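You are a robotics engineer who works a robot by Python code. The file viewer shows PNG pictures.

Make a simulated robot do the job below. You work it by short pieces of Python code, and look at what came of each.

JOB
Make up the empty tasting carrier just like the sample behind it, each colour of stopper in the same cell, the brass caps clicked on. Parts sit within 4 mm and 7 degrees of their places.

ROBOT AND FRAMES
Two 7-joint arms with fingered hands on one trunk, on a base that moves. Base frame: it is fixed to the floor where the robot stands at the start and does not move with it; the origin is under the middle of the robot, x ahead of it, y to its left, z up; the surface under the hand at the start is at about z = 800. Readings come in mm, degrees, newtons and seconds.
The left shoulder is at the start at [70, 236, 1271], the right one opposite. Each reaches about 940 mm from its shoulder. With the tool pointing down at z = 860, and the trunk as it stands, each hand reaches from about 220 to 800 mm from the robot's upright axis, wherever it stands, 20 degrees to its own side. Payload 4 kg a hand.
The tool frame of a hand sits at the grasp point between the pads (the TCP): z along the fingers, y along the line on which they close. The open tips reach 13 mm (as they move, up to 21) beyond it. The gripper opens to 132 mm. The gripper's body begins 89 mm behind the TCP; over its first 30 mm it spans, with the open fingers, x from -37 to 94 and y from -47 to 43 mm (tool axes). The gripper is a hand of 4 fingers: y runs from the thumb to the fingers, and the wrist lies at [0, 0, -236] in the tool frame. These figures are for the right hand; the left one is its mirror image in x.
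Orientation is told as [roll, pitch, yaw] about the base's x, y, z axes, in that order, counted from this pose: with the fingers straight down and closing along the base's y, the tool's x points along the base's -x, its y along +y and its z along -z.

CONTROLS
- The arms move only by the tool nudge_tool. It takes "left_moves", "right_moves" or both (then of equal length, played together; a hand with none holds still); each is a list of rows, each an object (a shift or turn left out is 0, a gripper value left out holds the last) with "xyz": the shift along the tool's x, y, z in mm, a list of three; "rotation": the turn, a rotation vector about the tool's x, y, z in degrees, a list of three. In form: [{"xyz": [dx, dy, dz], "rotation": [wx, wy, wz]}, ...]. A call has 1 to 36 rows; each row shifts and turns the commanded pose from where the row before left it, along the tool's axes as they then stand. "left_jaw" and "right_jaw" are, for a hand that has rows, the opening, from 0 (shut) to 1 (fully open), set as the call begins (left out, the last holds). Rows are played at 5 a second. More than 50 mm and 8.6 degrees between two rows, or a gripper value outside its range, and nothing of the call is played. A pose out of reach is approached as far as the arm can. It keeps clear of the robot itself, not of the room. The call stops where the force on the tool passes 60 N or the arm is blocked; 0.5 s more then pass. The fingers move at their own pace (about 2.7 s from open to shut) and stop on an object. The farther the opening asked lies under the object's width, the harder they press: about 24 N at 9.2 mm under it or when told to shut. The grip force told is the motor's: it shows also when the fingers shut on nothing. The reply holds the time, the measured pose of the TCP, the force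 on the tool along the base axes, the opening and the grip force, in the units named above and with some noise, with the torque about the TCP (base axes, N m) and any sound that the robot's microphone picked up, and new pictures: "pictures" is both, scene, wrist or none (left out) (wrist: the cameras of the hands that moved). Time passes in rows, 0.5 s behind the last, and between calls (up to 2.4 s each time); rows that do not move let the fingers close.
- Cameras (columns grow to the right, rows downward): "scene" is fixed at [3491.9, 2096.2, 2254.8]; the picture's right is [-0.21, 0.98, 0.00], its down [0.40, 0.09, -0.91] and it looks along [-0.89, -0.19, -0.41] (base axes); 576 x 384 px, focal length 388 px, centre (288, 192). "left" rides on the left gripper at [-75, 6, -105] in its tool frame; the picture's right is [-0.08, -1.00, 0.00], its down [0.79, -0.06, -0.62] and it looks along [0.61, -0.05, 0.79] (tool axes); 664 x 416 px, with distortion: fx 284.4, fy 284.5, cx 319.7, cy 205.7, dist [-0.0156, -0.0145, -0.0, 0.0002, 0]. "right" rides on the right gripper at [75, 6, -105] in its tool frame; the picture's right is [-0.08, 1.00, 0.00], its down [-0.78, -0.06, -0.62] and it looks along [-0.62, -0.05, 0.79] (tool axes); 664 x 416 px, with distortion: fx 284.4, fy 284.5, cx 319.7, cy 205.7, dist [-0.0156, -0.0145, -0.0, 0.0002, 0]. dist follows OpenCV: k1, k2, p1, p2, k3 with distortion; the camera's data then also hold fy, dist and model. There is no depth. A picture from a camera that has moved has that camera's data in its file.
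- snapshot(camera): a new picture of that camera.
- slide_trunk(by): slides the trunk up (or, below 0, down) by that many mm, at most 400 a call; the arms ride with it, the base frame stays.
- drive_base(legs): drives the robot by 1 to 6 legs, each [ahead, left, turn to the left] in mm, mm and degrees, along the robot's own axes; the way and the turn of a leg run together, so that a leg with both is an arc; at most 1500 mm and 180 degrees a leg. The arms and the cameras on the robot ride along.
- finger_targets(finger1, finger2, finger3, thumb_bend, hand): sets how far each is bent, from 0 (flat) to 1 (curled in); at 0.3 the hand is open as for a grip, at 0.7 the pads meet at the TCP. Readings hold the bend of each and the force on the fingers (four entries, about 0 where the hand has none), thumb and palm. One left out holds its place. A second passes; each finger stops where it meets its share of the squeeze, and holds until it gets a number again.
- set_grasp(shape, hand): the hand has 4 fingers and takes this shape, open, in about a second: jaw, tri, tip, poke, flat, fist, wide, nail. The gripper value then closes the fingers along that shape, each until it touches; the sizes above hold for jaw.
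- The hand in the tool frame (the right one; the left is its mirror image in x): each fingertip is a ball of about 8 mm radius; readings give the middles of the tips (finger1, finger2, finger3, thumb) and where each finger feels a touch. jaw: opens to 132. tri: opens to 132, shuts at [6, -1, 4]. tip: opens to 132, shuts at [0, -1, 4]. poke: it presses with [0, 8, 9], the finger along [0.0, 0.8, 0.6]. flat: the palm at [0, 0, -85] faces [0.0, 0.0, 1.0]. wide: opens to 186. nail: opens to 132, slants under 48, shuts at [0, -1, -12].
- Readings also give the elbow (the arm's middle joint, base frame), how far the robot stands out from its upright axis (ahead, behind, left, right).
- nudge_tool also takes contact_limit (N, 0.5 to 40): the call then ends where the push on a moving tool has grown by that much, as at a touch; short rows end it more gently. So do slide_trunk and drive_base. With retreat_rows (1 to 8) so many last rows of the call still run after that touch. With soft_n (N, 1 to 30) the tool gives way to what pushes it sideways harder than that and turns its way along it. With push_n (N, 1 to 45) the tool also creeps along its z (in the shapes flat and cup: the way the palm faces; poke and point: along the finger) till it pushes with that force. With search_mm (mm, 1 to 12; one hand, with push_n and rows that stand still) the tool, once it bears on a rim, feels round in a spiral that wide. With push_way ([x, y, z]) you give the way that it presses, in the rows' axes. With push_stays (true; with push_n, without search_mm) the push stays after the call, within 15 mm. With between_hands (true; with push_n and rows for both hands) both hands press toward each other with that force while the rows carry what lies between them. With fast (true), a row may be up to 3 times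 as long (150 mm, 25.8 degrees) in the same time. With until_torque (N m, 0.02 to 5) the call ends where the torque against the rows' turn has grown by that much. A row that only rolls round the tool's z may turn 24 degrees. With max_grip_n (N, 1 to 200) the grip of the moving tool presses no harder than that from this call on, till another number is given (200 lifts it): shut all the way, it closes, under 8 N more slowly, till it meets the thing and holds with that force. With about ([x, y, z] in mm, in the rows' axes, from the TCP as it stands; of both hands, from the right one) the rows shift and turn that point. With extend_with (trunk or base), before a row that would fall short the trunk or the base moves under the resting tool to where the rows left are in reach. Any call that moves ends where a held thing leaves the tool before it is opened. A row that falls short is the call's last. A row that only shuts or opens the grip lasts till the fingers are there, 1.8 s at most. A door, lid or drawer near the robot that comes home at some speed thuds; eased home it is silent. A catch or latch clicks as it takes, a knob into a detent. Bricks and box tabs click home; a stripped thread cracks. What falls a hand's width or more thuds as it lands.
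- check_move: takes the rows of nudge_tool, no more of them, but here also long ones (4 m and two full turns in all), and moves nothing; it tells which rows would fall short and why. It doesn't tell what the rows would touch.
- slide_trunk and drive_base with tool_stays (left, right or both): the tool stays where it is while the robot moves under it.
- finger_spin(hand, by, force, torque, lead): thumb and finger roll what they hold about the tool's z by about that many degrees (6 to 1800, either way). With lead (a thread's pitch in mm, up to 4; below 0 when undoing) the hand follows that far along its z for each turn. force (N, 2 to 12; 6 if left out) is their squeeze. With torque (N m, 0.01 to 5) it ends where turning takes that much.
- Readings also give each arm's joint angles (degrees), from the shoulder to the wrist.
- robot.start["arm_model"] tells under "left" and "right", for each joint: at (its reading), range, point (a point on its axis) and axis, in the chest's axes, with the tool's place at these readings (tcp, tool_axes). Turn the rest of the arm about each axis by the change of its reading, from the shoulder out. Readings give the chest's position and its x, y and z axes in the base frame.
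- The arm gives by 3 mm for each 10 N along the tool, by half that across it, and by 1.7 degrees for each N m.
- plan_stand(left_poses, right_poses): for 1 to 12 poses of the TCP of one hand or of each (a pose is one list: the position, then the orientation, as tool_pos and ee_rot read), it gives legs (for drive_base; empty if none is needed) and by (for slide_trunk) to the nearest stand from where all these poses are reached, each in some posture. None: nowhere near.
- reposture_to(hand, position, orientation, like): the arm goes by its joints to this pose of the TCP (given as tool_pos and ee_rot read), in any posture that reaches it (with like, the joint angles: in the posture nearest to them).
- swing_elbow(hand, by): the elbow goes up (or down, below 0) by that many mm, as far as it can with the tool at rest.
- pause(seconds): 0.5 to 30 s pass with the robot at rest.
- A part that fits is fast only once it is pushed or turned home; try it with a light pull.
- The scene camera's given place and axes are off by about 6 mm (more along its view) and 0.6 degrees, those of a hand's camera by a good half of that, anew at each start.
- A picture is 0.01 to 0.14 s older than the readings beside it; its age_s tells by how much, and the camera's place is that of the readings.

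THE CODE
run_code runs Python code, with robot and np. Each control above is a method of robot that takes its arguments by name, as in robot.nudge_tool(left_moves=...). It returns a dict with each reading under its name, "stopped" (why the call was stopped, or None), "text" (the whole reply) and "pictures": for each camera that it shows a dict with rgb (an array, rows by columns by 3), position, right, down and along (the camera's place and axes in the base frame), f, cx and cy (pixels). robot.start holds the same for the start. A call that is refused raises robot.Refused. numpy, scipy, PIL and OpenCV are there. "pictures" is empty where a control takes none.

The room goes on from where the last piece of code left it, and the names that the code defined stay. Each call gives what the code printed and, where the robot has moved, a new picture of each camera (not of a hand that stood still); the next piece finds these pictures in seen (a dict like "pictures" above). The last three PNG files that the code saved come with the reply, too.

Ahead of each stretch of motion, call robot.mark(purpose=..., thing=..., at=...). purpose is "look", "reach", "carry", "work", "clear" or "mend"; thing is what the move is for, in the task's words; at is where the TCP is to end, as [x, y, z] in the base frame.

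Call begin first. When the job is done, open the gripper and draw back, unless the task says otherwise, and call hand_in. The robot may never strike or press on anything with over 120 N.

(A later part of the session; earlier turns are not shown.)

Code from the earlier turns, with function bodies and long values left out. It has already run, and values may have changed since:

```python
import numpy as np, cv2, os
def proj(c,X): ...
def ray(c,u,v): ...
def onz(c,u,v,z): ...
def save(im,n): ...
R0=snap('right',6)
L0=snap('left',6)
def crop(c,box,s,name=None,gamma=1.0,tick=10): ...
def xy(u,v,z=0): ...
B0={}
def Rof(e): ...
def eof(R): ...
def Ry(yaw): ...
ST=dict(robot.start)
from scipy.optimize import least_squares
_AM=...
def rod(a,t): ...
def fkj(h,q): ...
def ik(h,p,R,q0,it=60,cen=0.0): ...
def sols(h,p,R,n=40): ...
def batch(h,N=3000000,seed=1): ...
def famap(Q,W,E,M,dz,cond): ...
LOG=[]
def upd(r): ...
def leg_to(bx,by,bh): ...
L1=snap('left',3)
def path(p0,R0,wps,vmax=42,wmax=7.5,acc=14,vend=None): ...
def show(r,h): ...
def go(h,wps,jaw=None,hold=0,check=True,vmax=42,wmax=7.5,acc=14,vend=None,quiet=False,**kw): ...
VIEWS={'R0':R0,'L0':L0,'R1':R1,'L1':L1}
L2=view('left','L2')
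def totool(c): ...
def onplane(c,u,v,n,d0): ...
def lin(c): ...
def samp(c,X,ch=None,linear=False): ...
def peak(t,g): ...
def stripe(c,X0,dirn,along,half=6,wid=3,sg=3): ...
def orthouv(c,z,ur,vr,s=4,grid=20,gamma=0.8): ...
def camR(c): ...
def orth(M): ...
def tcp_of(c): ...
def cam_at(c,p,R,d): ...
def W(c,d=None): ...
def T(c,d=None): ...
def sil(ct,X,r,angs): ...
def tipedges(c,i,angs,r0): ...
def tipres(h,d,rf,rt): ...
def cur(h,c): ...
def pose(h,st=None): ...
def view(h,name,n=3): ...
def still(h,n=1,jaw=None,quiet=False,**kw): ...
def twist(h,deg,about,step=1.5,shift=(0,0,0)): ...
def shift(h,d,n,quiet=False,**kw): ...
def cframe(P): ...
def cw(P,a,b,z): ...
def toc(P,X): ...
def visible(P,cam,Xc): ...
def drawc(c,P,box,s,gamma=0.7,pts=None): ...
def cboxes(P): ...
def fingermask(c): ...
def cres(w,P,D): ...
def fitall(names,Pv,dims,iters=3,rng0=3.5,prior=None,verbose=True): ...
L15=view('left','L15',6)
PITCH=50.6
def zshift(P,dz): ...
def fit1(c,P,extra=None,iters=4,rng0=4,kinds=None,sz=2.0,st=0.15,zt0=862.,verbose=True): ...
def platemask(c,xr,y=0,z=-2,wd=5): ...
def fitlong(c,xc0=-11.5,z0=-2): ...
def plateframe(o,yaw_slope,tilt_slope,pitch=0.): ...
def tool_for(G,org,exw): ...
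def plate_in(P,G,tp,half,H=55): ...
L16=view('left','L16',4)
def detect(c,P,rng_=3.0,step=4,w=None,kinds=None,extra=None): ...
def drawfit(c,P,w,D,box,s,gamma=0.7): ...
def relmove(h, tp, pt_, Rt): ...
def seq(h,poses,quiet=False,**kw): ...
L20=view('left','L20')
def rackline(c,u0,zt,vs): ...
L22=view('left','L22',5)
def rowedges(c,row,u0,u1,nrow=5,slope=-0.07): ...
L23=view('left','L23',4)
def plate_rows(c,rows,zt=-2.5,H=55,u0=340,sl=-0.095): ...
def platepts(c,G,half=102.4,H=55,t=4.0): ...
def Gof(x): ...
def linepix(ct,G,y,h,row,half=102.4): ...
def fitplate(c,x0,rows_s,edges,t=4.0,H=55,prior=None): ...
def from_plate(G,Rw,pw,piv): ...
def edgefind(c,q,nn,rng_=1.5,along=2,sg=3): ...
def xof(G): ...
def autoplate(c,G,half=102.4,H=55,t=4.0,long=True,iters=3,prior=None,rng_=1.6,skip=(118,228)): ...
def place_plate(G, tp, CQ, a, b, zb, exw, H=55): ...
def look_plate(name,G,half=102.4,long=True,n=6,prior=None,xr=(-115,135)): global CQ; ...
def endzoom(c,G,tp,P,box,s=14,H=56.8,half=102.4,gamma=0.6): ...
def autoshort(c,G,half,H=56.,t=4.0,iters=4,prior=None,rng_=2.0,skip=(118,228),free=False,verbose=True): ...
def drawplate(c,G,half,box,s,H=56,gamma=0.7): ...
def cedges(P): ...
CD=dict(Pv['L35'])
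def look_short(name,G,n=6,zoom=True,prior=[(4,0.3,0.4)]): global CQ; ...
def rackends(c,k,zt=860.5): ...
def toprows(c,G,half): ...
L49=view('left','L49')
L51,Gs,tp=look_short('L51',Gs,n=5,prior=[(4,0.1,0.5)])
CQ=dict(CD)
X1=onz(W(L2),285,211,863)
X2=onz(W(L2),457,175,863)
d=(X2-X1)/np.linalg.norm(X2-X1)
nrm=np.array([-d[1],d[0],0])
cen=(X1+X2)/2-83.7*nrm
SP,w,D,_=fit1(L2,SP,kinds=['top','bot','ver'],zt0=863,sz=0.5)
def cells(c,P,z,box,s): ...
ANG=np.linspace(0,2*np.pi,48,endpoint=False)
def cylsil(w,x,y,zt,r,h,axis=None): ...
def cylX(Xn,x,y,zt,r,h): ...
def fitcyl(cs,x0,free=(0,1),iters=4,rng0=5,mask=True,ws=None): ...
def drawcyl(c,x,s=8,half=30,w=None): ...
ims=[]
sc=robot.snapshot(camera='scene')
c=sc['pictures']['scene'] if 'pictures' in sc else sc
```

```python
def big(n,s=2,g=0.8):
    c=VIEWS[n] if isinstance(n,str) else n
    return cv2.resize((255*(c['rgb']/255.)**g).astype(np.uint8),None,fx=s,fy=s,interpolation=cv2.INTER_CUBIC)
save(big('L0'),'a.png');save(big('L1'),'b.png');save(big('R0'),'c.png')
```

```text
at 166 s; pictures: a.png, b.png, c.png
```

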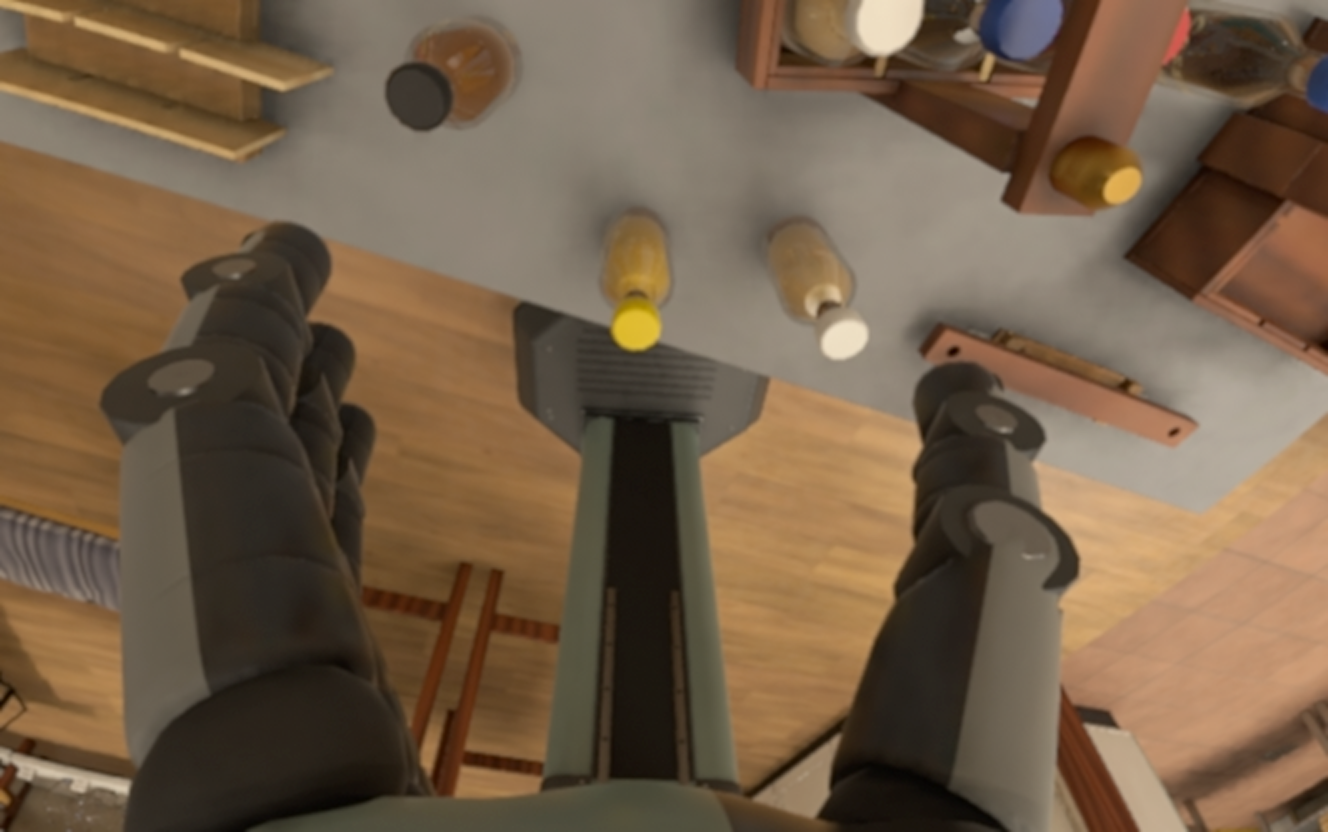

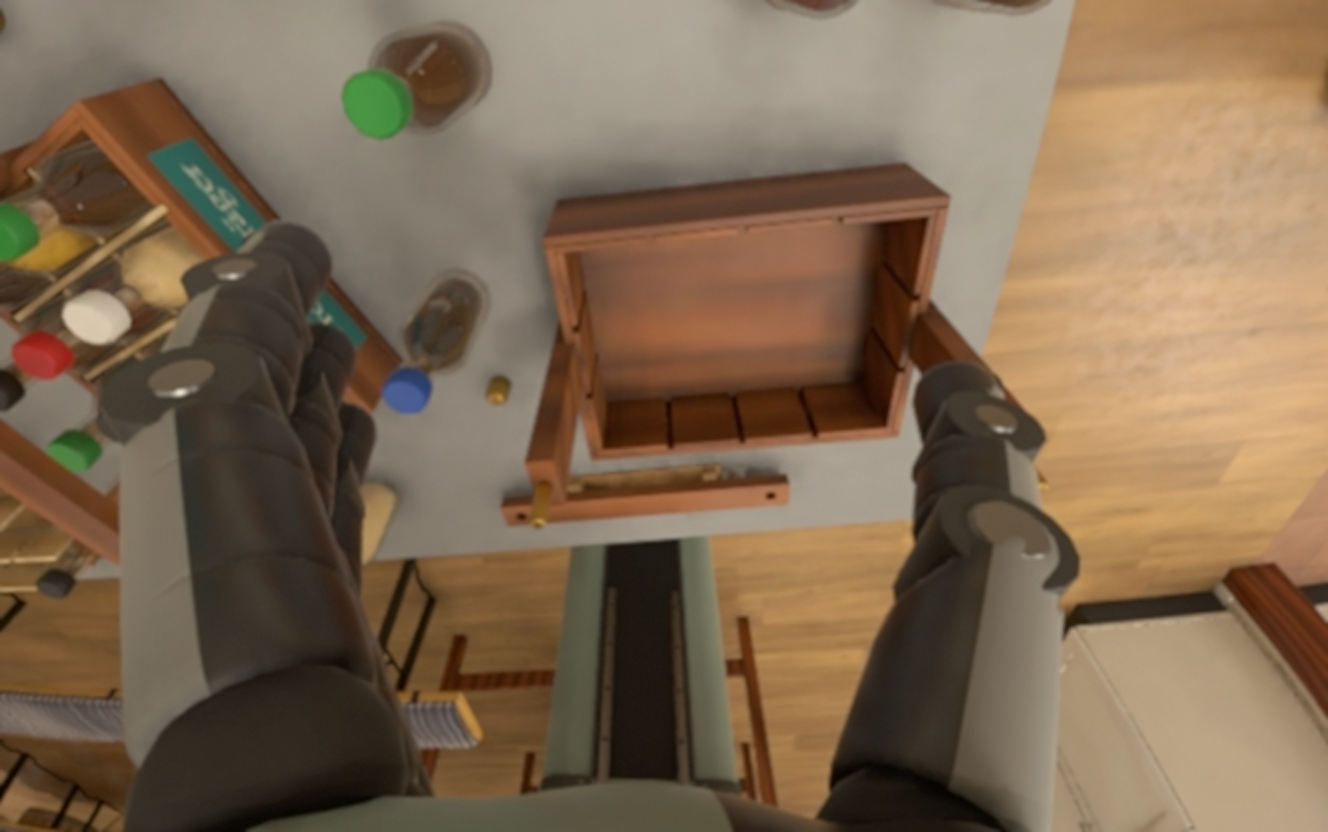

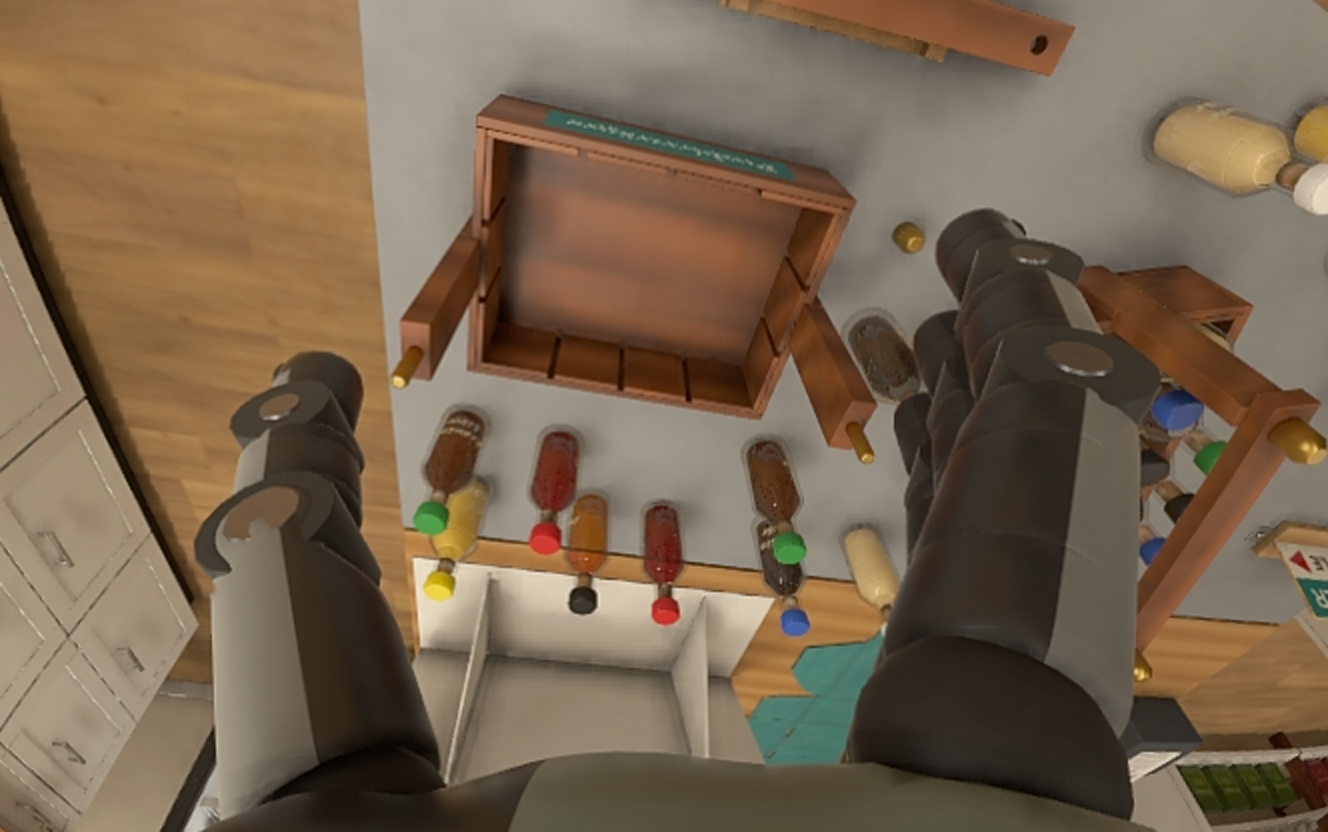

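```python
print(_AM['left'][5].T); print(_AM['right'][5].T)
qL=np.array(ST['left_joint angles'])
p,R,pts,J=fkj('left',qL); print(p,pts.round(0))
sh=pts[1]
def margin(h,q):
    rg=_AM[h][5]; return np.min(np.minimum(q-rg[:,0],rg[:,1]-q)[:6])
def bestA(h,p,R,seeds):
    best=None
    for q0 in seeds:
        q,e,pts=ik(h,p,R,q0)
        if e<1:
            m=margin(h,q)
            if best is None or m>best[0]: best=(m,q)
    return best
seedsL=[np.array(s,float) for s in ([72,-3,-116,70,-55,-9,0],[90,15,-110,80,-70,0,0],[50,10,-90,80,-70,-30,0],[110,20,-130,60,-70,20,0],[70,30,-100,100,-80,-20,0])]
for dz in (60,120,180,240,300):
    print('dz',dz)
    for az in (30,0,-20,-40,-60):
        line=''
        for d in (200,260,320,380,440,500,560,590,620):
            t=sh+np.array([d*np.cos(np.radians(az)),d*np.sin(np.radians(az)),-dz-236])
            b=bestA('left',t,Ry(90),seedsL)
            line+=' %4s'%('-' if b is None else int(b[0]))
        print('  az',az,line)
```

```text
[[ -66.  -23. -147.    2.  -84. -115. -172.]
 [ 170.  147.  147.  144.   84.  115.  172.]]
[[ -66.  -23. -147.    2.  -84. -115. -172.]
 [ 170.  147.  147.  144.   84.  115.  172.]]
[ 462.02  -71.93 -571.35] [[  65.  164.    0.]
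 [  65.  237.    0.]
 [ 164.  232.  -32.]
 [ 390.  192. -119.]
 [ 465.  -41. -259.]
 [ 456.  -51. -336.]
 [ 457.  -56. -391.]]
dz 60
  az 30     -    -    0    3    2    3    7    9   10
  az 0     -    -   10   17   18   16   13   11   11
  az -20     -    -   10   18   18   19   19   19   17
  az -40     -    -   10   17   17   16   10    5    -
  az -60     -    -   10   12    7    0    -    -    -
dz 120
  az 30     -    2    4    6    9   12   15   14   15
  az 0     -    2   13   16   16   15   16   16   17
  az -20     -    2   13   22   22   23   21   19   15
  az -40     -    2   13   19   19   17    9    5    -
  az -60     -    2   13   10    5    0    -    -    -
dz 180
  az 30     -    8   15   17   17   19   19   18   14
  az 0     -    8   18   19   20   21   22   20   19
  az -20     -    8   18   22   22   21   19   18   15
  az -40     -    8   18   22   21   15    9    3    -
  az -60     -    8   12    8    6    0    -    -    -
dz 240
  az 30     7   15   20   21   20   19   18   17   16
  az 0     7   15   22   23   24   24   24   22   16
  az -20     7   15   21   21   22   22   22   20    9
  az -40     7   15   22   24   19   16    7    2    -
  az -60     7   15   12    9    6    1    -    -    -
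dz 300
  az 30    16   24   29   28   26   25   24   24    6
  az 0    17   21   22   23   24   24   22   19    -
  az -20    16   23   25   25   25   25   22   14    -
  az -40    17   21   21   21   21   14    6    0    -
  az -60    13   17   13   12    5    1    -    -    -
at 166 s; pictures: none, as the robot has not moved
```

```python
seenw=set()
for r in LOG:
    if 'left_fingertips' in r and r.get('left_grasp_force',0)<0.5:
        k=round(r['left_grip_width']/3)
        if k not in seenw: seenw.add(k); print(r['left_grip_width'],r['left_bend'],r['left_fingertips'])
save(big('L51'),'a.png');save(big('L44'),'b.png');save(big('L22'),'c.png')
```

```text
131.4 [0.3, 0.3, 0.3, 0.3] [[-23.8, 73.6, 5.6], [-0.1, 74.2, 5.1], [23.3, 74.7, 5.2], [0.1, -75.5, 3.7]]
40.4 [0.58, 0.58, 0.58, 0.57] [[-23.4, 26.5, 4.6], [0.4, 27.0, 4.8], [22.9, 26.9, 5.1], [0.3, -29.7, 2.8]]
17.9 [0.64, 0.64, 0.64, 0.64] [[-23.5, 17.3, 6.5], [-0.2, 17.0, 6.0], [23.3, 17.3, 6.5], [-0.8, -19.4, 2.7]]
12.1 [0.66, 0.66, 0.66, 0.66] [[-23.0, 14.9, 5.6], [-0.4, 15.2, 6.4], [22.4, 15.2, 6.2], [0.3, -16.5, 4.3]]
15.6 [0.65, 0.65, 0.65, 0.65] [[-23.1, 16.4, 5.4], [-0.5, 15.1, 5.7], [23.1, 14.7, 5.4], [-0.3, -14.8, 1.9]]
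at 166 s; pictures: a.png, b.png, c.png
```

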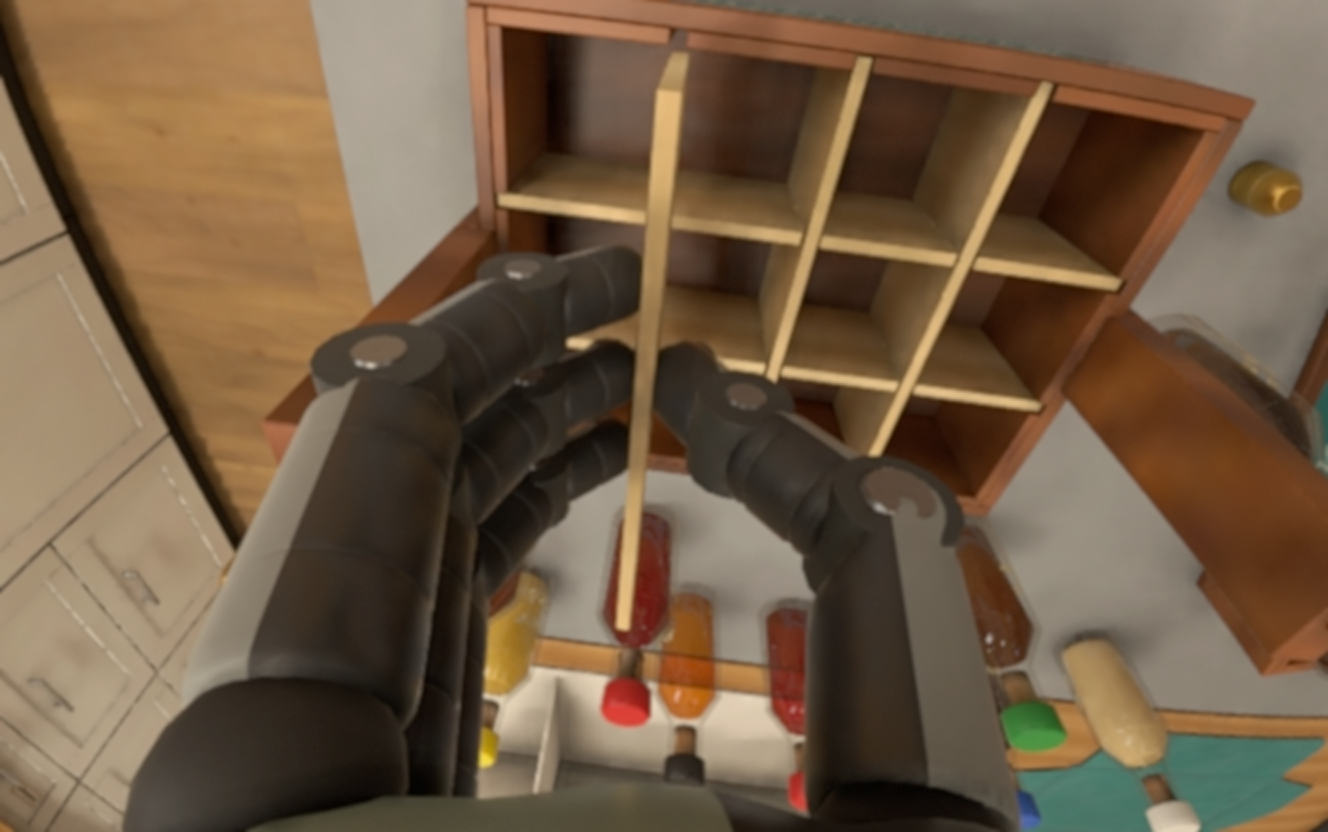

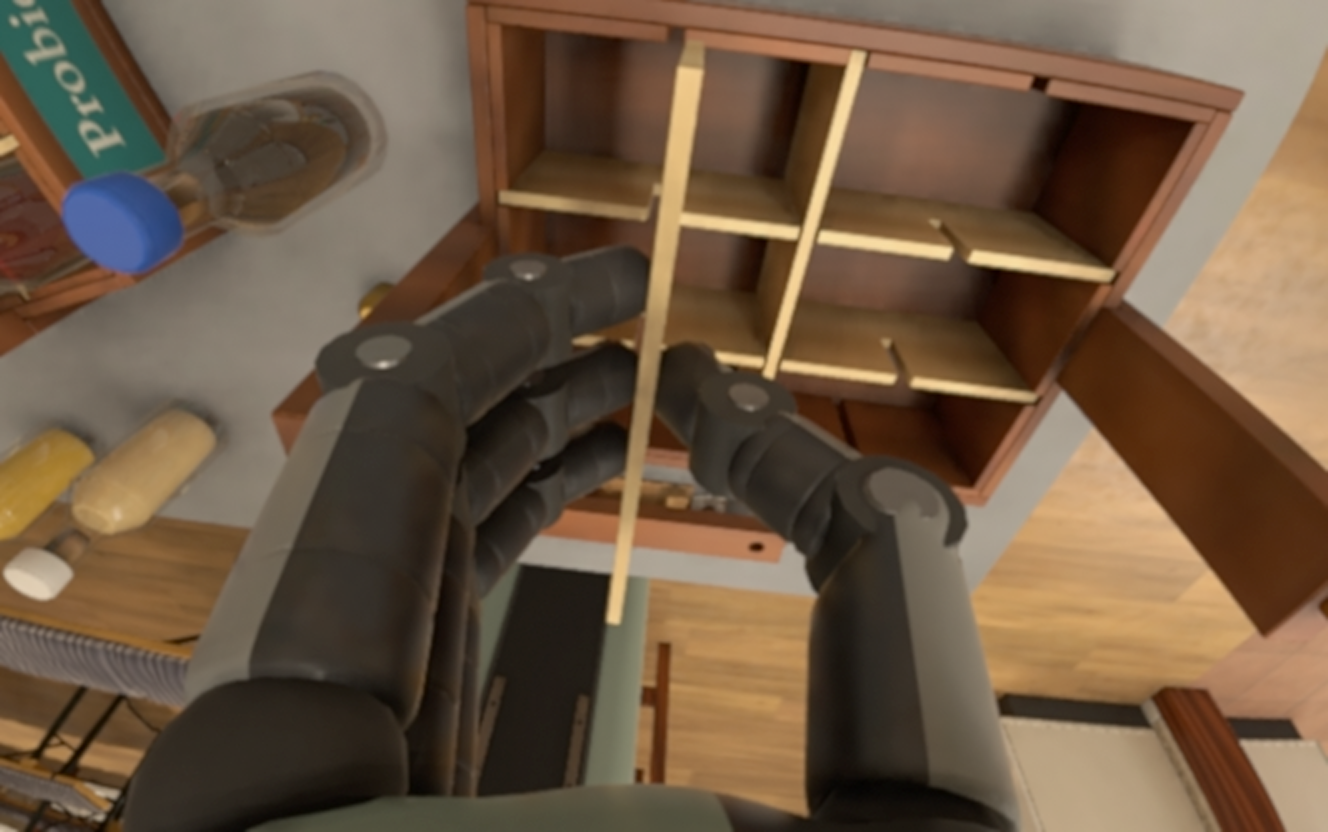

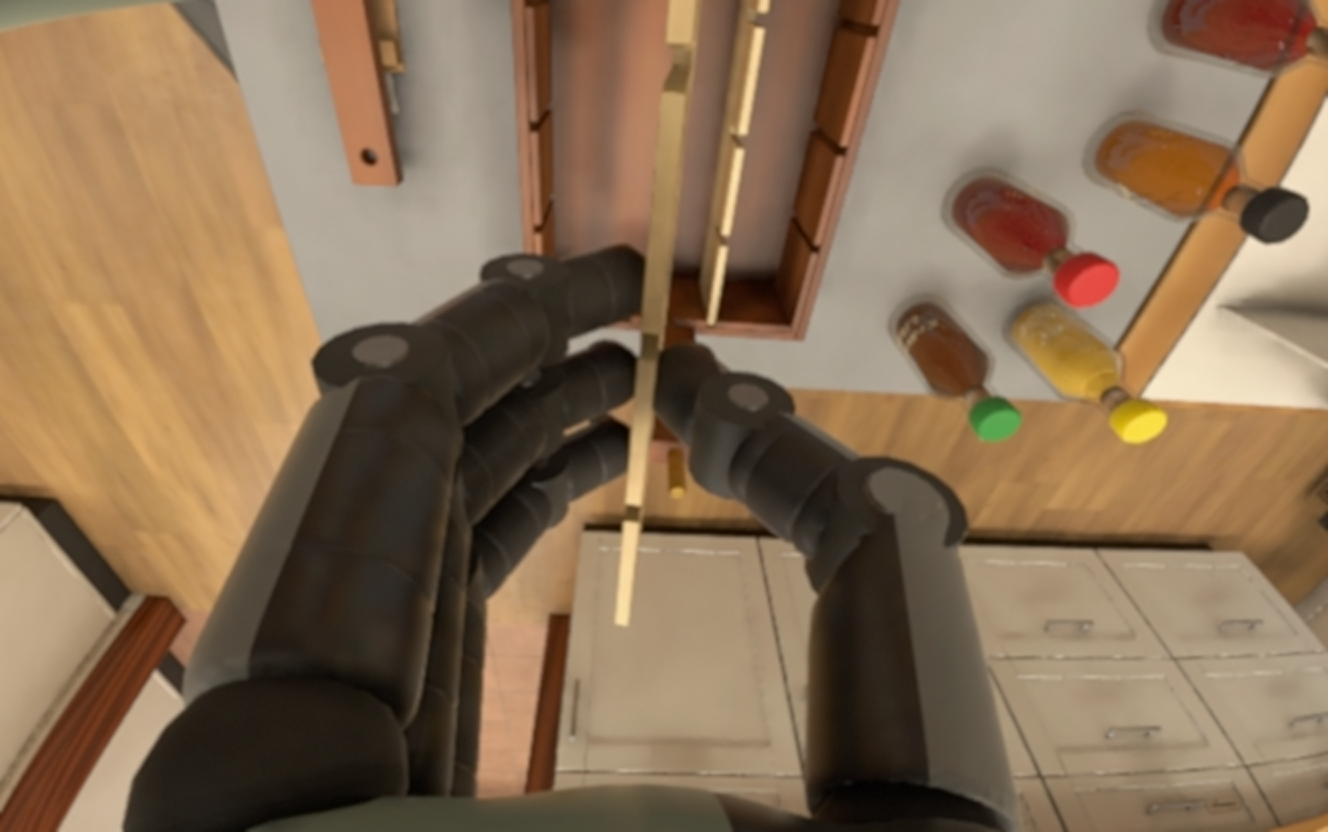

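```python
c=VIEWS['L3'];ct=T(c)
def onx(ct,u,v,x):
    d=ray(ct,u,v);p=np.array(ct['position']);return p+d*(x-p[0])/d[0]
print(c['tips'],onx(ct,233.5,132.5,-32),onx(ct,159.5,177,-33),onx(ct,393,200.5,-11),onx(ct,467,253,-12))
def iscol(rgb,k):
    r,g,b=[float(x) for x in rgb]; s=r+g+b+1
    return {'r':r>2.2*g and r>90,'g':g>1.4*r and g>1.3*b and g>50,'b':b>1.5*r and b>60,'y':r>130 and g>105 and b<0.42*g,
            'w':min(r,g,b)>140 and b>0.78*r,'k':max(r,g,b)<75 and abs(r-b)<18}[k]
def goodviews(k,x,names=None):
    out=[]
    for n,c in VIEWS.items():
        if 'hand' not in c or (names and n not in names): continue
        w=W(c);X=np.array([x[0],x[1],x[2]-5]);q=proj(w,X)
        d=np.linalg.norm(X-w['position'])
        if not(12<q[0]<652 and 10<q[1]<385) or d>430: continue
        if 'fm0' not in c: c['fm0']=fingermask(c)
        if c['fm0'][int(q[1]),int(q[0])]: continue
        if iscol(c['rgb'][int(q[1])-1:int(q[1])+2,int(q[0])-1:int(q[0])+2].reshape(-1,3).mean(0),k[0]): out.append(n)
    return out
BF={}
for k,x in B0.items():
    vs=goodviews(k,[x[0],x[1],918])
    print(k,vs)
    vl=[v for v in vs if v[0]=='L']
    if len(vl)>=2:
        try:
            f=fitcyl([VIEWS[v] for v in vl],[x[0],x[1],918,11.7,12],free=(0,1,2,3,4),rng0=6,iters=5);print('   ',f[0].round(1),f[1],f[2]);BF[k]=f[0]
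        except Exception as e: print(e)
```

```text
[[-23.5  17.3   6.5]
 [ -0.2  17.    6. ]
 [ 23.3  17.3   6.5]
 [ -0.8 -19.4   2.7]] [-32.    32.56 -10.39] [-33.    43.86 -42.31] [-11.   -27.78 -16.13] [-12.   -45.74 -43.21]
g1 ['L15', 'L16', 'L17', 'L18', 'L22', 'L23']
    [ 720.9 -580.1  921.8   11.5   12.2] [56, 34, 40, 22, 56, 66] 0.52
y1 ['L15', 'L16', 'L17']
    [ 805.8 -599.5  920.5   13.7   10.5] [39, 48, 29] 0.42
r1 ['L15', 'L16', 'L17', 'L18', 'L22', 'L51', 'L52', 'L53']
    [ 751.  -500.9  920.7   11.6   11.7] [56, 49, 54, 36, 56, 60, 43, 34] 0.55
k1 ['L15', 'L22']
    [ 845.5 -490.6  908.9   12.1   11.9] [58, 58] 0.18
r2 []
g2 ['L1']
b1 []
w2 ['L0']
y2 ['L0']
k2 ['L0', 'L3', 'L20', 'L42', 'L49']
    [609.9 140.8 918.6  11.6   9.6] [51, 24, 31, 36, 39] 0.37
w1 []
b2 ['L1', 'L44', 'L45', 'L46']
    [ 656.6 -241.3  922.5   12.3    9.4] [52, 44, 42, 30] 0.37
at 166 s; pictures: none, as the robot has not moved
```

```python
ZT=920.5
src={'g1':'R0','y1':'R0','r1':'R0','k1':'R0','r2':'R0','g2':'R0','b1':'R0','w2':'L0','y2':'L0','k2':'L0'}
BP={}
for k,x in B0.items():
    if k in src:
        w=W(VIEWS[src[k]]);q=proj(w,x);X=onz(w,q[0],q[1],ZT)
    elif k=='b2': X=np.array([657,-240.5,ZT])
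    else: X=np.array([x[0],x[1],ZT])
    if k=='w1':
        w=W(VIEWS['L51']);X=onz(w,587,409,ZT-4)
    vs=[]
    for n,c in VIEWS.items():
        if 'hand' not in c: continue
        w=W(c);Xc=np.array([X[0],X[1],ZT-5]);q=proj(w,Xc)
        if not(8<q[0]<656 and 8<q[1]<408) or np.linalg.norm(Xc-w['position'])>560: continue
        if iscol(c['rgb'][int(q[1])-1:int(q[1])+2,int(q[0])-1:int(q[0])+2].reshape(-1,3).mean(0),k[0]) and not(k[0]=='k' and n[0]=='L' and c['fm0'][int(q[1]),int(q[0])] if 'fm0' in c else False): vs.append(n)
    print(k,X.round(1),end=' ')
    res={}
    for v in vs:
        try:
            f=fitcyl([VIEWS[v]],[X[0],X[1],ZT,11.7,12],rng0=5,mask=v[0]=='L')
            if f[1][0]>25: res[v]=f; print(v,f[0][:2].round(1),f[1][0],f[2],end='; ')
        except Exception as e: pass
    print()
    BP[k]=X
```

```text
g1 [ 717.3 -581.2  920.5] R0 [ 723.3 -582.7] 53 0.15; L15 [ 721.8 -582. ] 56 0.28; L16 [ 721.8 -580.8] 35 0.26; L17 [ 721.9 -583.6] 37 0.32; L18 [ 720.5 -579.6] 38 0.27; L22 [ 720.7 -580.3] 56 0.31; L23 [ 722.7 -582.8] 66 0.37; 
y1 [ 800.3 -600.5  920.5] R0 [ 806.2 -601.4] 54 0.16; L15 [ 804.7 -601.5] 55 0.12; L16 [ 805.5 -601.1] 63 0.5; L17 [ 805.9 -603.9] 49 0.41; L18 [ 803.2 -599.4] 39 0.41; L22 [ 803.5 -600. ] 54 0.15; 
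r1 [ 747.6 -502.7  920.5] R0 [ 752.4 -502.5] 54 0.22; R1 [ 746.3 -505.8] 55 0.34; L15 [ 751.7 -501.9] 56 0.29; L16 [ 751.9 -500.8] 63 0.38; L17 [ 751.8 -502.6] 69 0.36; L18 [ 750.3 -500.3] 51 0.38; L22 [ 750.4 -500.5] 56 0.35; L51 [ 751.7 -501.5] 60 0.25; L52 [ 751.7 -499.8] 43 0.23; L53 [ 753.  -501.5] 33 0.14; 
k1 [ 828.  -486.3  920.5] R0 [ 835.1 -485.4] 54 0.11; L15 [ 834.7 -484.9] 59 0.34; L22 [ 833.2 -483.7] 58 0.4; L51 [ 835.  -484.6] 28 0.28; 
r2 [ 848.7 -418.3  920.5] R0 [ 855.9 -416. ] 54 0.2; 
g2 [ 772.6 -319.1  920.5] R0 [ 777.6 -316.4] 52 0.14; L1 [ 776.2 -314.5] 52 0.32; 
b1 [ 875.4 -306.2  920.5] R0 [ 882.6 -302.4] 54 0.14; 
w2 [516.3 -57.7 920.5] L0 [517. -57.] 44 0.14; 
y2 [515.2  47.4 920.5] L0 [514.2  47.4] 49 0.26; 
k2 [610.2 139.9 920.5] L0 [610.2 140.4] 52 0.4; L3 [609.5 140.2] 36 0.41; L20 [609.9 135.4] 62 0.28; L42 [609.1 138.8] 34 0.3; L49 [609.8 139.8] 36 0.38; 
w1 [ 903.3 -207.4  916.5] 
b2 [ 657.  -240.5  920.5] L1 [ 654.8 -238.6] 54 0.2; L2 [ 654.1 -242.6] 53 0.46; L44 [ 655.9 -238.2] 67 0.4; L45 [ 656.5 -236.1] 60 0.82; L46 [ 655.4 -238.5] 55 0.39; L47 [ 655.9 -239. ] 49 0.23;
at 166 s; pictures: none, as the robot has not moved
```

```python
BP={k:np.array(v,float) for k,v in dict(g1=(721.5,-581.5,ZT),y1=(804.8,-601,ZT),r1=(751.5,-501.3,ZT),k1=(834.5,-484.6,ZT),r2=(855.3,-415.3,ZT),g2=(776.8,-315.3,ZT),b1=(882,-301.7,ZT),w2=(517,-57,ZT),y2=(514.2,47.4,ZT),k2=(609.8,139.8,ZT),b2=(655.5,-238.5,ZT),w1=(905,-207,ZT)).items()}
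BH=ZT-797.5; ZTC=805.5+BH
def cellab(n): return ({'F':-1,'M':0,'B':1}[n[0]]*PITCH,(2.5-int(n[1]))*PITCH)
def cellp(n,z,P=None): return cw(P or CQ,*cellab(n),z)
UNUSED=[(103,-13),(88,-28),(65,-53)]
def chains(op,shape='tip'):
    ch=[]
    for x in(-23,0,23):
        if shape=='tip' and x!=0: pts=[(x,)+t for t in UNUSED]+[(x,36,-85)]
        else:
            ty=op/2+8;o=np.clip((ty-8)/66,0,1.3);pts=[(x,ty,5.5),(x,ty+18*(1-o)-3*o,-10-6*o),(x,41+24*o,-43),(x,36,-85)]
        ch.append((np.array(pts,float),(8.2,9.5,11.5)))
    ty=op/2+9.5;o=np.clip((ty-8)/66,0,1.3)
    ch.append((np.array([(0,-ty,3.3),(0,-ty-11*(1-o)+4*o,-16),(0,-42-22*o,-43),(0,-38,-85)],float),(9.7,11,12.5)))
    return ch
def handsph(h,op,shape='tip'):
    S=[]
    for pts,rr in chains(op,shape):
        for i in range(3):
            for k in np.linspace(0,1,6): S.append(np.r_[pts[i]+(pts[i+1]-pts[i])*k,rr[i]])
    sx=-1 if h=='left' else 1
    for x in np.linspace(-27,84,7):
        for y in np.linspace(-37,33,5): S.append([sx*x,y,-99,10])
    return np.array(S)
def sdbox(X,lo,hi):
    d=np.maximum(np.array(lo)-X,X-np.array(hi));return np.linalg.norm(np.maximum(d,0),axis=-1)+np.minimum(d.max(-1),0)
def sdcyl(X,c,r,z0,z1):
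    d=np.stack([np.linalg.norm(X[:,:2]-c[:2],axis=1)-r,np.maximum(z0-X[:,2],X[:,2]-z1)],1);return np.linalg.norm(np.maximum(d,0),axis=-1)+np.minimum(d.max(-1),0)
def obst(X,skip=()):
    o={}
    for k,b in BP.items():
        if k in skip: continue
        o[k]=np.minimum(sdcyl(X,b,11.7,b[2]-35,b[2]),sdcyl(X,b,21,b[2]-BH,b[2]-30))
    for nm,P in(('C',CQ),('S',SP)):
        Y=toc(P,X)
        if nm+'box' not in skip: o[nm+'box']=sdbox(Y,(-84,-109,797),(84,109,863))
        for s in(1,-1):
            Ys=Y*[1,s,1]
            o[nm+'post%+d'%s]=np.minimum(sdbox(Ys,(-15.7,103.7,797),(15.7,117,969.3)),sdcyl(Ys,np.array([0,110.3]),3.5 if nm=='C' else 8.5,960,993 if nm=='C' else 1003))
        if nm=='S': o['Sbar']=sdbox(Y,(-14,-126,969),(14,126,982)); o['Sbot']=sdbox(Y,(-64,-89,800),(64,89,ZTC))
    o['table']=X[:,2]-797.5
    return {k:v for k,v in o.items() if k not in skip}
def clear(h,poses,op,held=None,skip=(),shape='tip',top=3,gd=5.0):
    S=handsph(h,op,shape); best={}
    if held:
        zz=np.linspace(gd+35,BH-0.5,5);an=np.linspace(0,2*np.pi,16,endpoint=False)
        B=np.array([(20.7*np.cos(a),20.7*np.sin(a),z,0) for z in zz for a in an]+[(0,0,zz[-1],0)])
    for i,(p,R) in enumerate(poses):
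        for nm,SS in(('hand',S),)+((('load',B),) if held else ()):
            o=obst(p+SS[:,:3]@R.T,tuple(skip)+((held,) if held else ()))
            for k,v in o.items():
                d=float((v-SS[:,3]).min())
                if (nm,k) not in best or d<best[(nm,k)][0]: best[(nm,k)]=(round(d,1),i)
    return sorted([(v,)+k for k,v in best.items()])[:top]
def dense(p0,R0,wps,**kw): return path(p0,R0,wps,vmax=12,wmax=2.5,acc=12)
# best yaw for every pick and cell, in the planned order
plan=[('left','b2','M1'),('left','g2','F4'),('left','w2','F3'),('left','y2','F2'),('left','k2','M2'),('left','w1','B1'),('right','y1','M4'),('right','k1','B3'),('right','r2','M3'),('right','b1','B4'),('right','g1','B2'),('right','r1','F1')]
keep={k:v.copy() for k,v in BP.items()}
yaws=np.arange(-106,254,15)
print('      ',' '.join('%4d'%y for y in yaws))
for h,k,cn in plan:
    a=[min(clear(h,[(BP[k]+[0,0,dz],Ry(y)) for dz in(0,25,50,75)],44,skip=(k,))[0][0][0],30) for y in yaws]
    BP[k]=cellp(cn,ZTC)
    b=[min(clear(h,[(BP[k]+[0,0,dz],Ry(y)) for dz in(0,25,50,75)],33,skip=(k,))[0][0][0],30) for y in yaws]
    print(k,'    '[:4],' '.join('%4d'%x for x in a));print(cn,'    '[:4],' '.join('%4d'%x for x in b))
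BP.update(keep)
```

```text
-106  -91  -76  -61  -46  -31  -16   -1   14   29   44   59   74   89  104  119  134  149  164  179  194  209  224  239
b2        16   17   24   18    0   -3   -3   -3   -3    9   30   30   30   24    8   -9  -14   -7  -15   -4   11   17   16   16
M1        20   14    7    0   -8  -14  -14  -14   -7    0    8   14   19   13    5   -2  -10  -17  -16  -17  -10   -1    6   13
g2         7    4    4    5   26   30   30   30   30   30   30   30   30   30   30   30   30   30   30   30   15    8   10   12
F4        -2   11   23   24   24   24   22   10   -1  -10   -7    3   15   25   30   30   30   28   16    3  -10   -8   -6  -12
w2        -2  -13    2   10   11    8    4    6    4   12   30   30   25   25   30   30   30   30   30   30   30   22    0  -13
F3        27   25   22    4    7    3    1    3    8   15   22   29   30   29   23   16    8    2    0  -14   -2  -14    4   26
y2        25   30   27   12   20   12   27   30   30   30   30   30   30   30   30   30   30   30   30   30   30   30   27   30
F2        30   23    2  -14   -4  -14    1    3    8   15   22   26   26   26   22   16    8    2    0    2    8   16   24   30
k2        30   30   30   30   30   30   30   30   30   30   30   30   30   30   30   30   30   30   30   30   30   30   30   30
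M2         1    3    8   12   -6  -14   -2  -14   -5   13    8    2    0    2    8    4    7    3    1    3    8   15    8    3
w1        30   30   30   30   30   30   30   25   18    7    3    1   10   30   30   30   19    4    7    4   12   30   30   30
B1         1    3    8   15   22   27   16    3  -10   -8   -6  -12   -2    2    6    5   17   23   22   10   -1  -10   -7    3
y1        29   30   30   30   23    5   11    5    4    9    4    8   10    7   15   30   30   30   30   30   30   30   30   30
M4         1    3    5   -2  -10  -17  -16  -17  -10   -1    6    2    0    2    7    0   -8  -14  -14  -14   -7    0    8    3
k1        30   29   28   30   22   16   13   16   23   30   30   30   15    7   11    8   21   19   17   19   25   30   30   30
B3        26   26   22   20   14    4    8    4    6    4    7    4    8    4    2  -14   -4  -14    3   22   22   20   22   23
r2        30   30   30   30   23    5    8    4   14   30   30   30   30   30   22   13   17   16   30   30   30   30   30   30
M3         0    2    8    4    7    2    0    2    8   15    8    2    0    2    8   12   -6  -14   -2  -14   -5   13    8    2
b1        30   30   30   30   30   30   30   30   30   30   30   30   30   30   30   30   30   30   30   30   30   30   30   30
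B4         1    2   -8  -10   -1    2    0    2    6    4    7    2   -3  -11   -6   -8  -10    3    1    3    8   15    8    3
g1        30   30   30   30   13    7    9    9   23   26   17   21   19   30   30   30   30   30   29   30   30   30   30   30
B2         1    3    8   15    8    2    0  -14   -2  -14    4    2    0    2    6    4    7    2    0    2    8   15    8    3
r1        30   30   30   30   30   30   30   30   30   30   25   16   19   19   21   30   30   30   30   30   30   30   30   30
F1        -3  -11   -6   -8  -10    3    1    3    8   15    8    3    1    2   -8  -10   -1    2    0    2    6    4    7    2
at 166 s; pictures: none, as the robot has not moved
```

```python
p0,R0=pose('left')
hov=np.r_[BP['b2'][:2],1020]
wps=[(p0+[0,1,50],R0),(p0+[2,8,105],Rof([3,0,163])),(np.r_[p0[:2]+[18,45],1018],Rof([1,0,148])),(np.r_[610,-325,1030],Ry(105)),(hov,Ry(70))]
print(clear('left',dense(p0,R0,wps),16,shape='jaw',skip=('Cbox',)))
robot.mark(purpose='reach',thing='bottle with blue stopper',at=[*BP['b2'][:2],ZT])
r=go('left',wps)
r=upd(robot.set_grasp(shape='tip',hand='left'));show(r,'left');print(r['left_bend'])
c=view('left','L56');save(big(c),'a.png')
f=fitcyl([c],[*BP['b2'],11.7,12],mask=False);print(f);save(drawcyl(c,f[0]),'b.png')
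```

```text
[((1.6, 0), 'hand', 'Cpost-1'), ((20.6, 39), 'hand', 'Cpost+1'), ((70.8, 0), 'hand', 'table')]
t=169.7; stopped=None; tool_pos=[654.6, -238.2, 1018.8]; ee_rot=[0.1, 0.0, 70.0]; contact_force=[-0.6, 0.3, -0.2]; torque=[0.01, 0.01, 0.03]; grip_width=12.2; grasp_force=0.1; finger forces=[0.1, 0.1, 0.1, 0.1, 0.0, 0.0]; fingertips=[[-22.9, 14.0, 4.7], [0.0, 13.9, 5.6], [22.6, 14.7, 5.2], [-0.4, -15.8, 3.6]]; joint angles=[100.1, 31.8, -125.1, 110.7, -59.1, -2.1, -7.5] uv [694.9  -48.54]
  >> ["left joints allow a turn about the tool's z of: [170.0, -180.0]"]
  rows 17 err [-0.9  0.3 -1.2]
t=170.6; stopped=None; tool_pos=[654.3, -238.6, 1018.9]; ee_rot=[0.1, 0.0, 70.1]; contact_force=[0.3, 0.2, -0.4]; torque=[-0.01, 0.01, 0.02]; grip_width=130.8; grasp_force=0.0; finger forces=[0.0, 0.0, 0.1, 0.0, 0.0, 0.0]; fingertips=[[-22.5, 93.6, -5.0], [-0.4, 72.2, 6.0], [23.0, 95.0, -5.9], [-0.2, -72.6, 4.7]]; joint angles=[100.0, 31.8, -125.1, 110.7, -59.2, -2.1, -7.3] uv [694.72 -49.01]
[0.09, 0.31, 0.09, 0.32]
(array([ 655.32, -238.  ,  920.5 ,   11.7 ,   12.  ]), [44], 0.68)
at 171 s; pictures: scene, left, a.png, b.png
```

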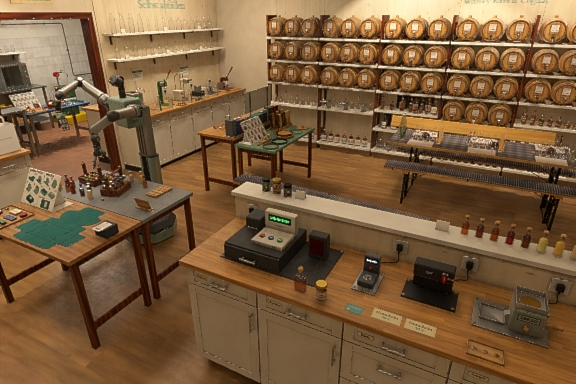

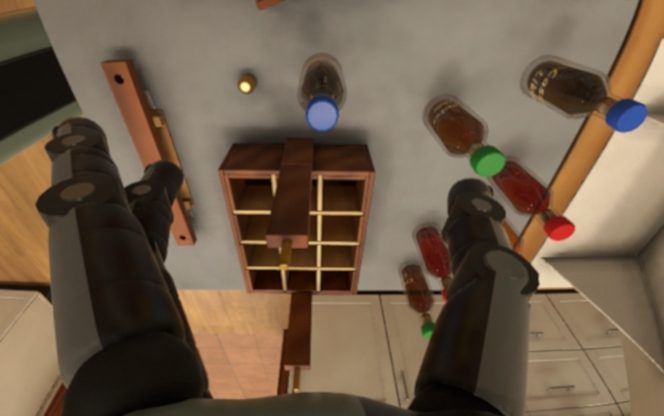

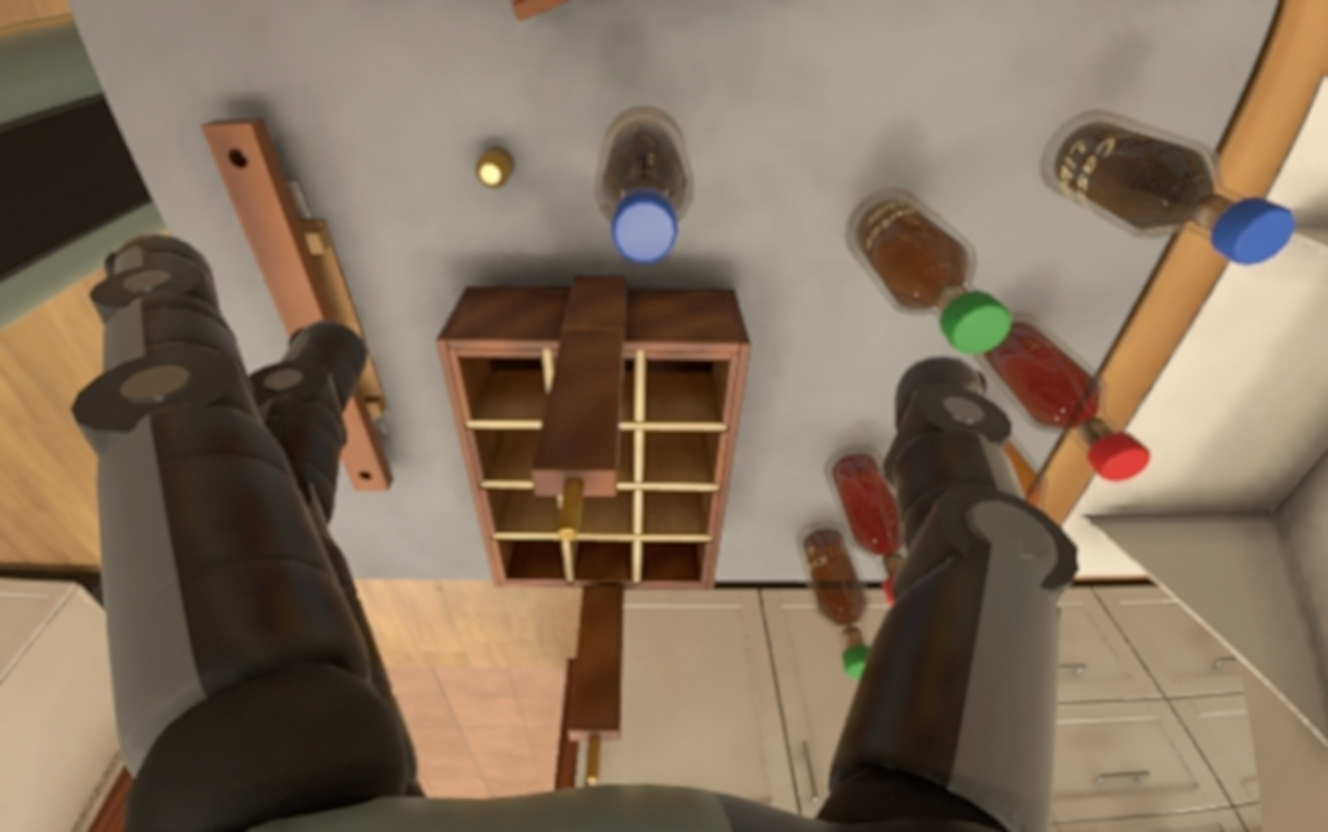

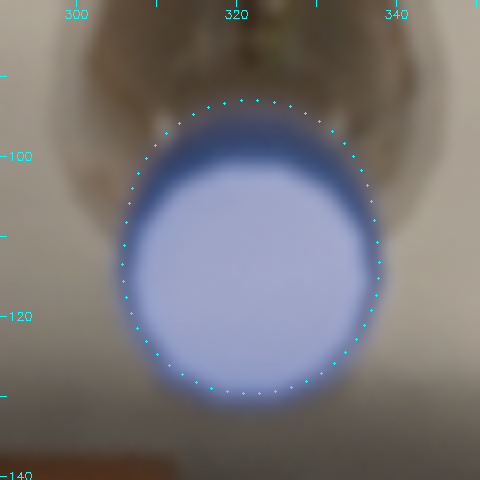

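```python
_fm_jaw=fingermask
def fingermask(c):
    ct=T(c); m=np.zeros(c['rgb'].shape[:2],np.uint8)
    for i,t in enumerate(c['tips']):
        s=-1 if i==3 else 1; o=np.clip((abs(t[1])-8)/66,0,1.4)
        ch=[t,np.array([t[0],t[1]+s*((18 if s>0 else 12)*(1-o)-4*o),-14-(8 if o>1.15 else 0)]),np.array([t[0],s*((42 if s>0 else 44)+22*o),-44-(6 if o>1.15 else 0)]),np.array([t[0],s*(38+6*o),-85])]
        for (a,b,rr) in [(ch[0],ch[1],11),(ch[1],ch[2],13),(ch[2],ch[3],16)]:
            for k in np.linspace(0,1,12):
                X=a+(b-a)*k; q=proj(ct,X); dep=(X-ct['position'])@ct['along']
                cv2.circle(m,(int(q[0]),int(q[1])),int(rr*284/dep*1.08),1,-1)
    m[385:]=1
    return m
c=VIEWS['L56']
Q,w,D,tp=fit1(c,CQ,zt0=CD['zt'])
for k in('b2','g2','b1','r2'):
    f=fitcyl([c],[*BP[k],12,12],mask=False);print(k,f)
f=fitcyl([VIEWS[v] for v in('L1','L44','L46','L47','L56')],[*BP['b2'],12,12],free=(0,1,2,3,4));print(f)
UNUSED=[(94,-5.5),(84,-24),(68,-50)]
r=go('left',[(np.r_[655.4,-238.3,922],Ry(72))],jaw=44/132,vmax=18,acc=8,hold=2)
print(r['left_bend'])
c=view('left','L57');save(big(c),'a.png')
f=fitcyl([c],[*BP['b2'],12,12]);print(f);save(drawcyl(c,f[0],s=6,half=50),'b.png')
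f=fitcyl([VIEWS[v] for v in('L1','L44','L46','L47','L56','L57')],[*BP['b2'],12,12],free=(0,1,2,3,4));print(f)
```

```text
carrier [ 576.96 -413.4   -16.54] zt 863.55 tilt [ 0.07 -0.01] n 781 rms 0.63
b2 (array([ 655.05, -237.87,  920.5 ,   12.  ,   12.  ]), [36], 0.48)
g2 (array([ 777.35, -314.85,  920.5 ,   12.  ,   12.  ]), [53], 0.36)
b1 (array([ 883.25, -301.02,  920.5 ,   12.  ,   12.  ]), [60], 0.47)
r2 (array([ 855.21, -415.51,  920.5 ,   12.  ,   12.  ]), [56], 0.5)
(array([ 655.68, -238.31,  920.36,   11.87,   11.91]), [54, 65, 55, 46, 41], 0.52)
t=172.9; stopped=None; tool_pos=[657.3, -239.1, 922.5]; ee_rot=[-0.2, 0.2, 71.7]; contact_force=[0.3, 0.1, 0.8]; torque=[0.0, 0.01, 0.02]; grip_width=47.1; grasp_force=5.8; finger forces=[0.1, 0.1, 0.1, 0.0, 0.1, 0.0]; fingertips=[[-23.4, 99.7, -9.0], [0.0, 28.6, 4.0], [22.9, 98.5, -9.4], [0.3, -34.0, 2.8]]; joint angles=[86.4, 29.2, -125.5, 99.4, -53.2, -9.1, -13.1] uv [697.74 -48.66]
  >> ["left joints allow a turn about the tool's z of: [170.0, -200.0]"]
  rows 9 err [ 1.9 -0.8  0.5]
[0.03, 0.58, 0.03, 0.55]
(array([ 657.01, -238.69,  920.5 ,   12.  ,   12.  ]), [62], 0.66)
(array([ 655.79, -238.42,  920.42,   11.84,   11.92]), [54, 66, 54, 45, 41, 46], 0.57)
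at 173 s; pictures: scene, left, a.png, b.png
```

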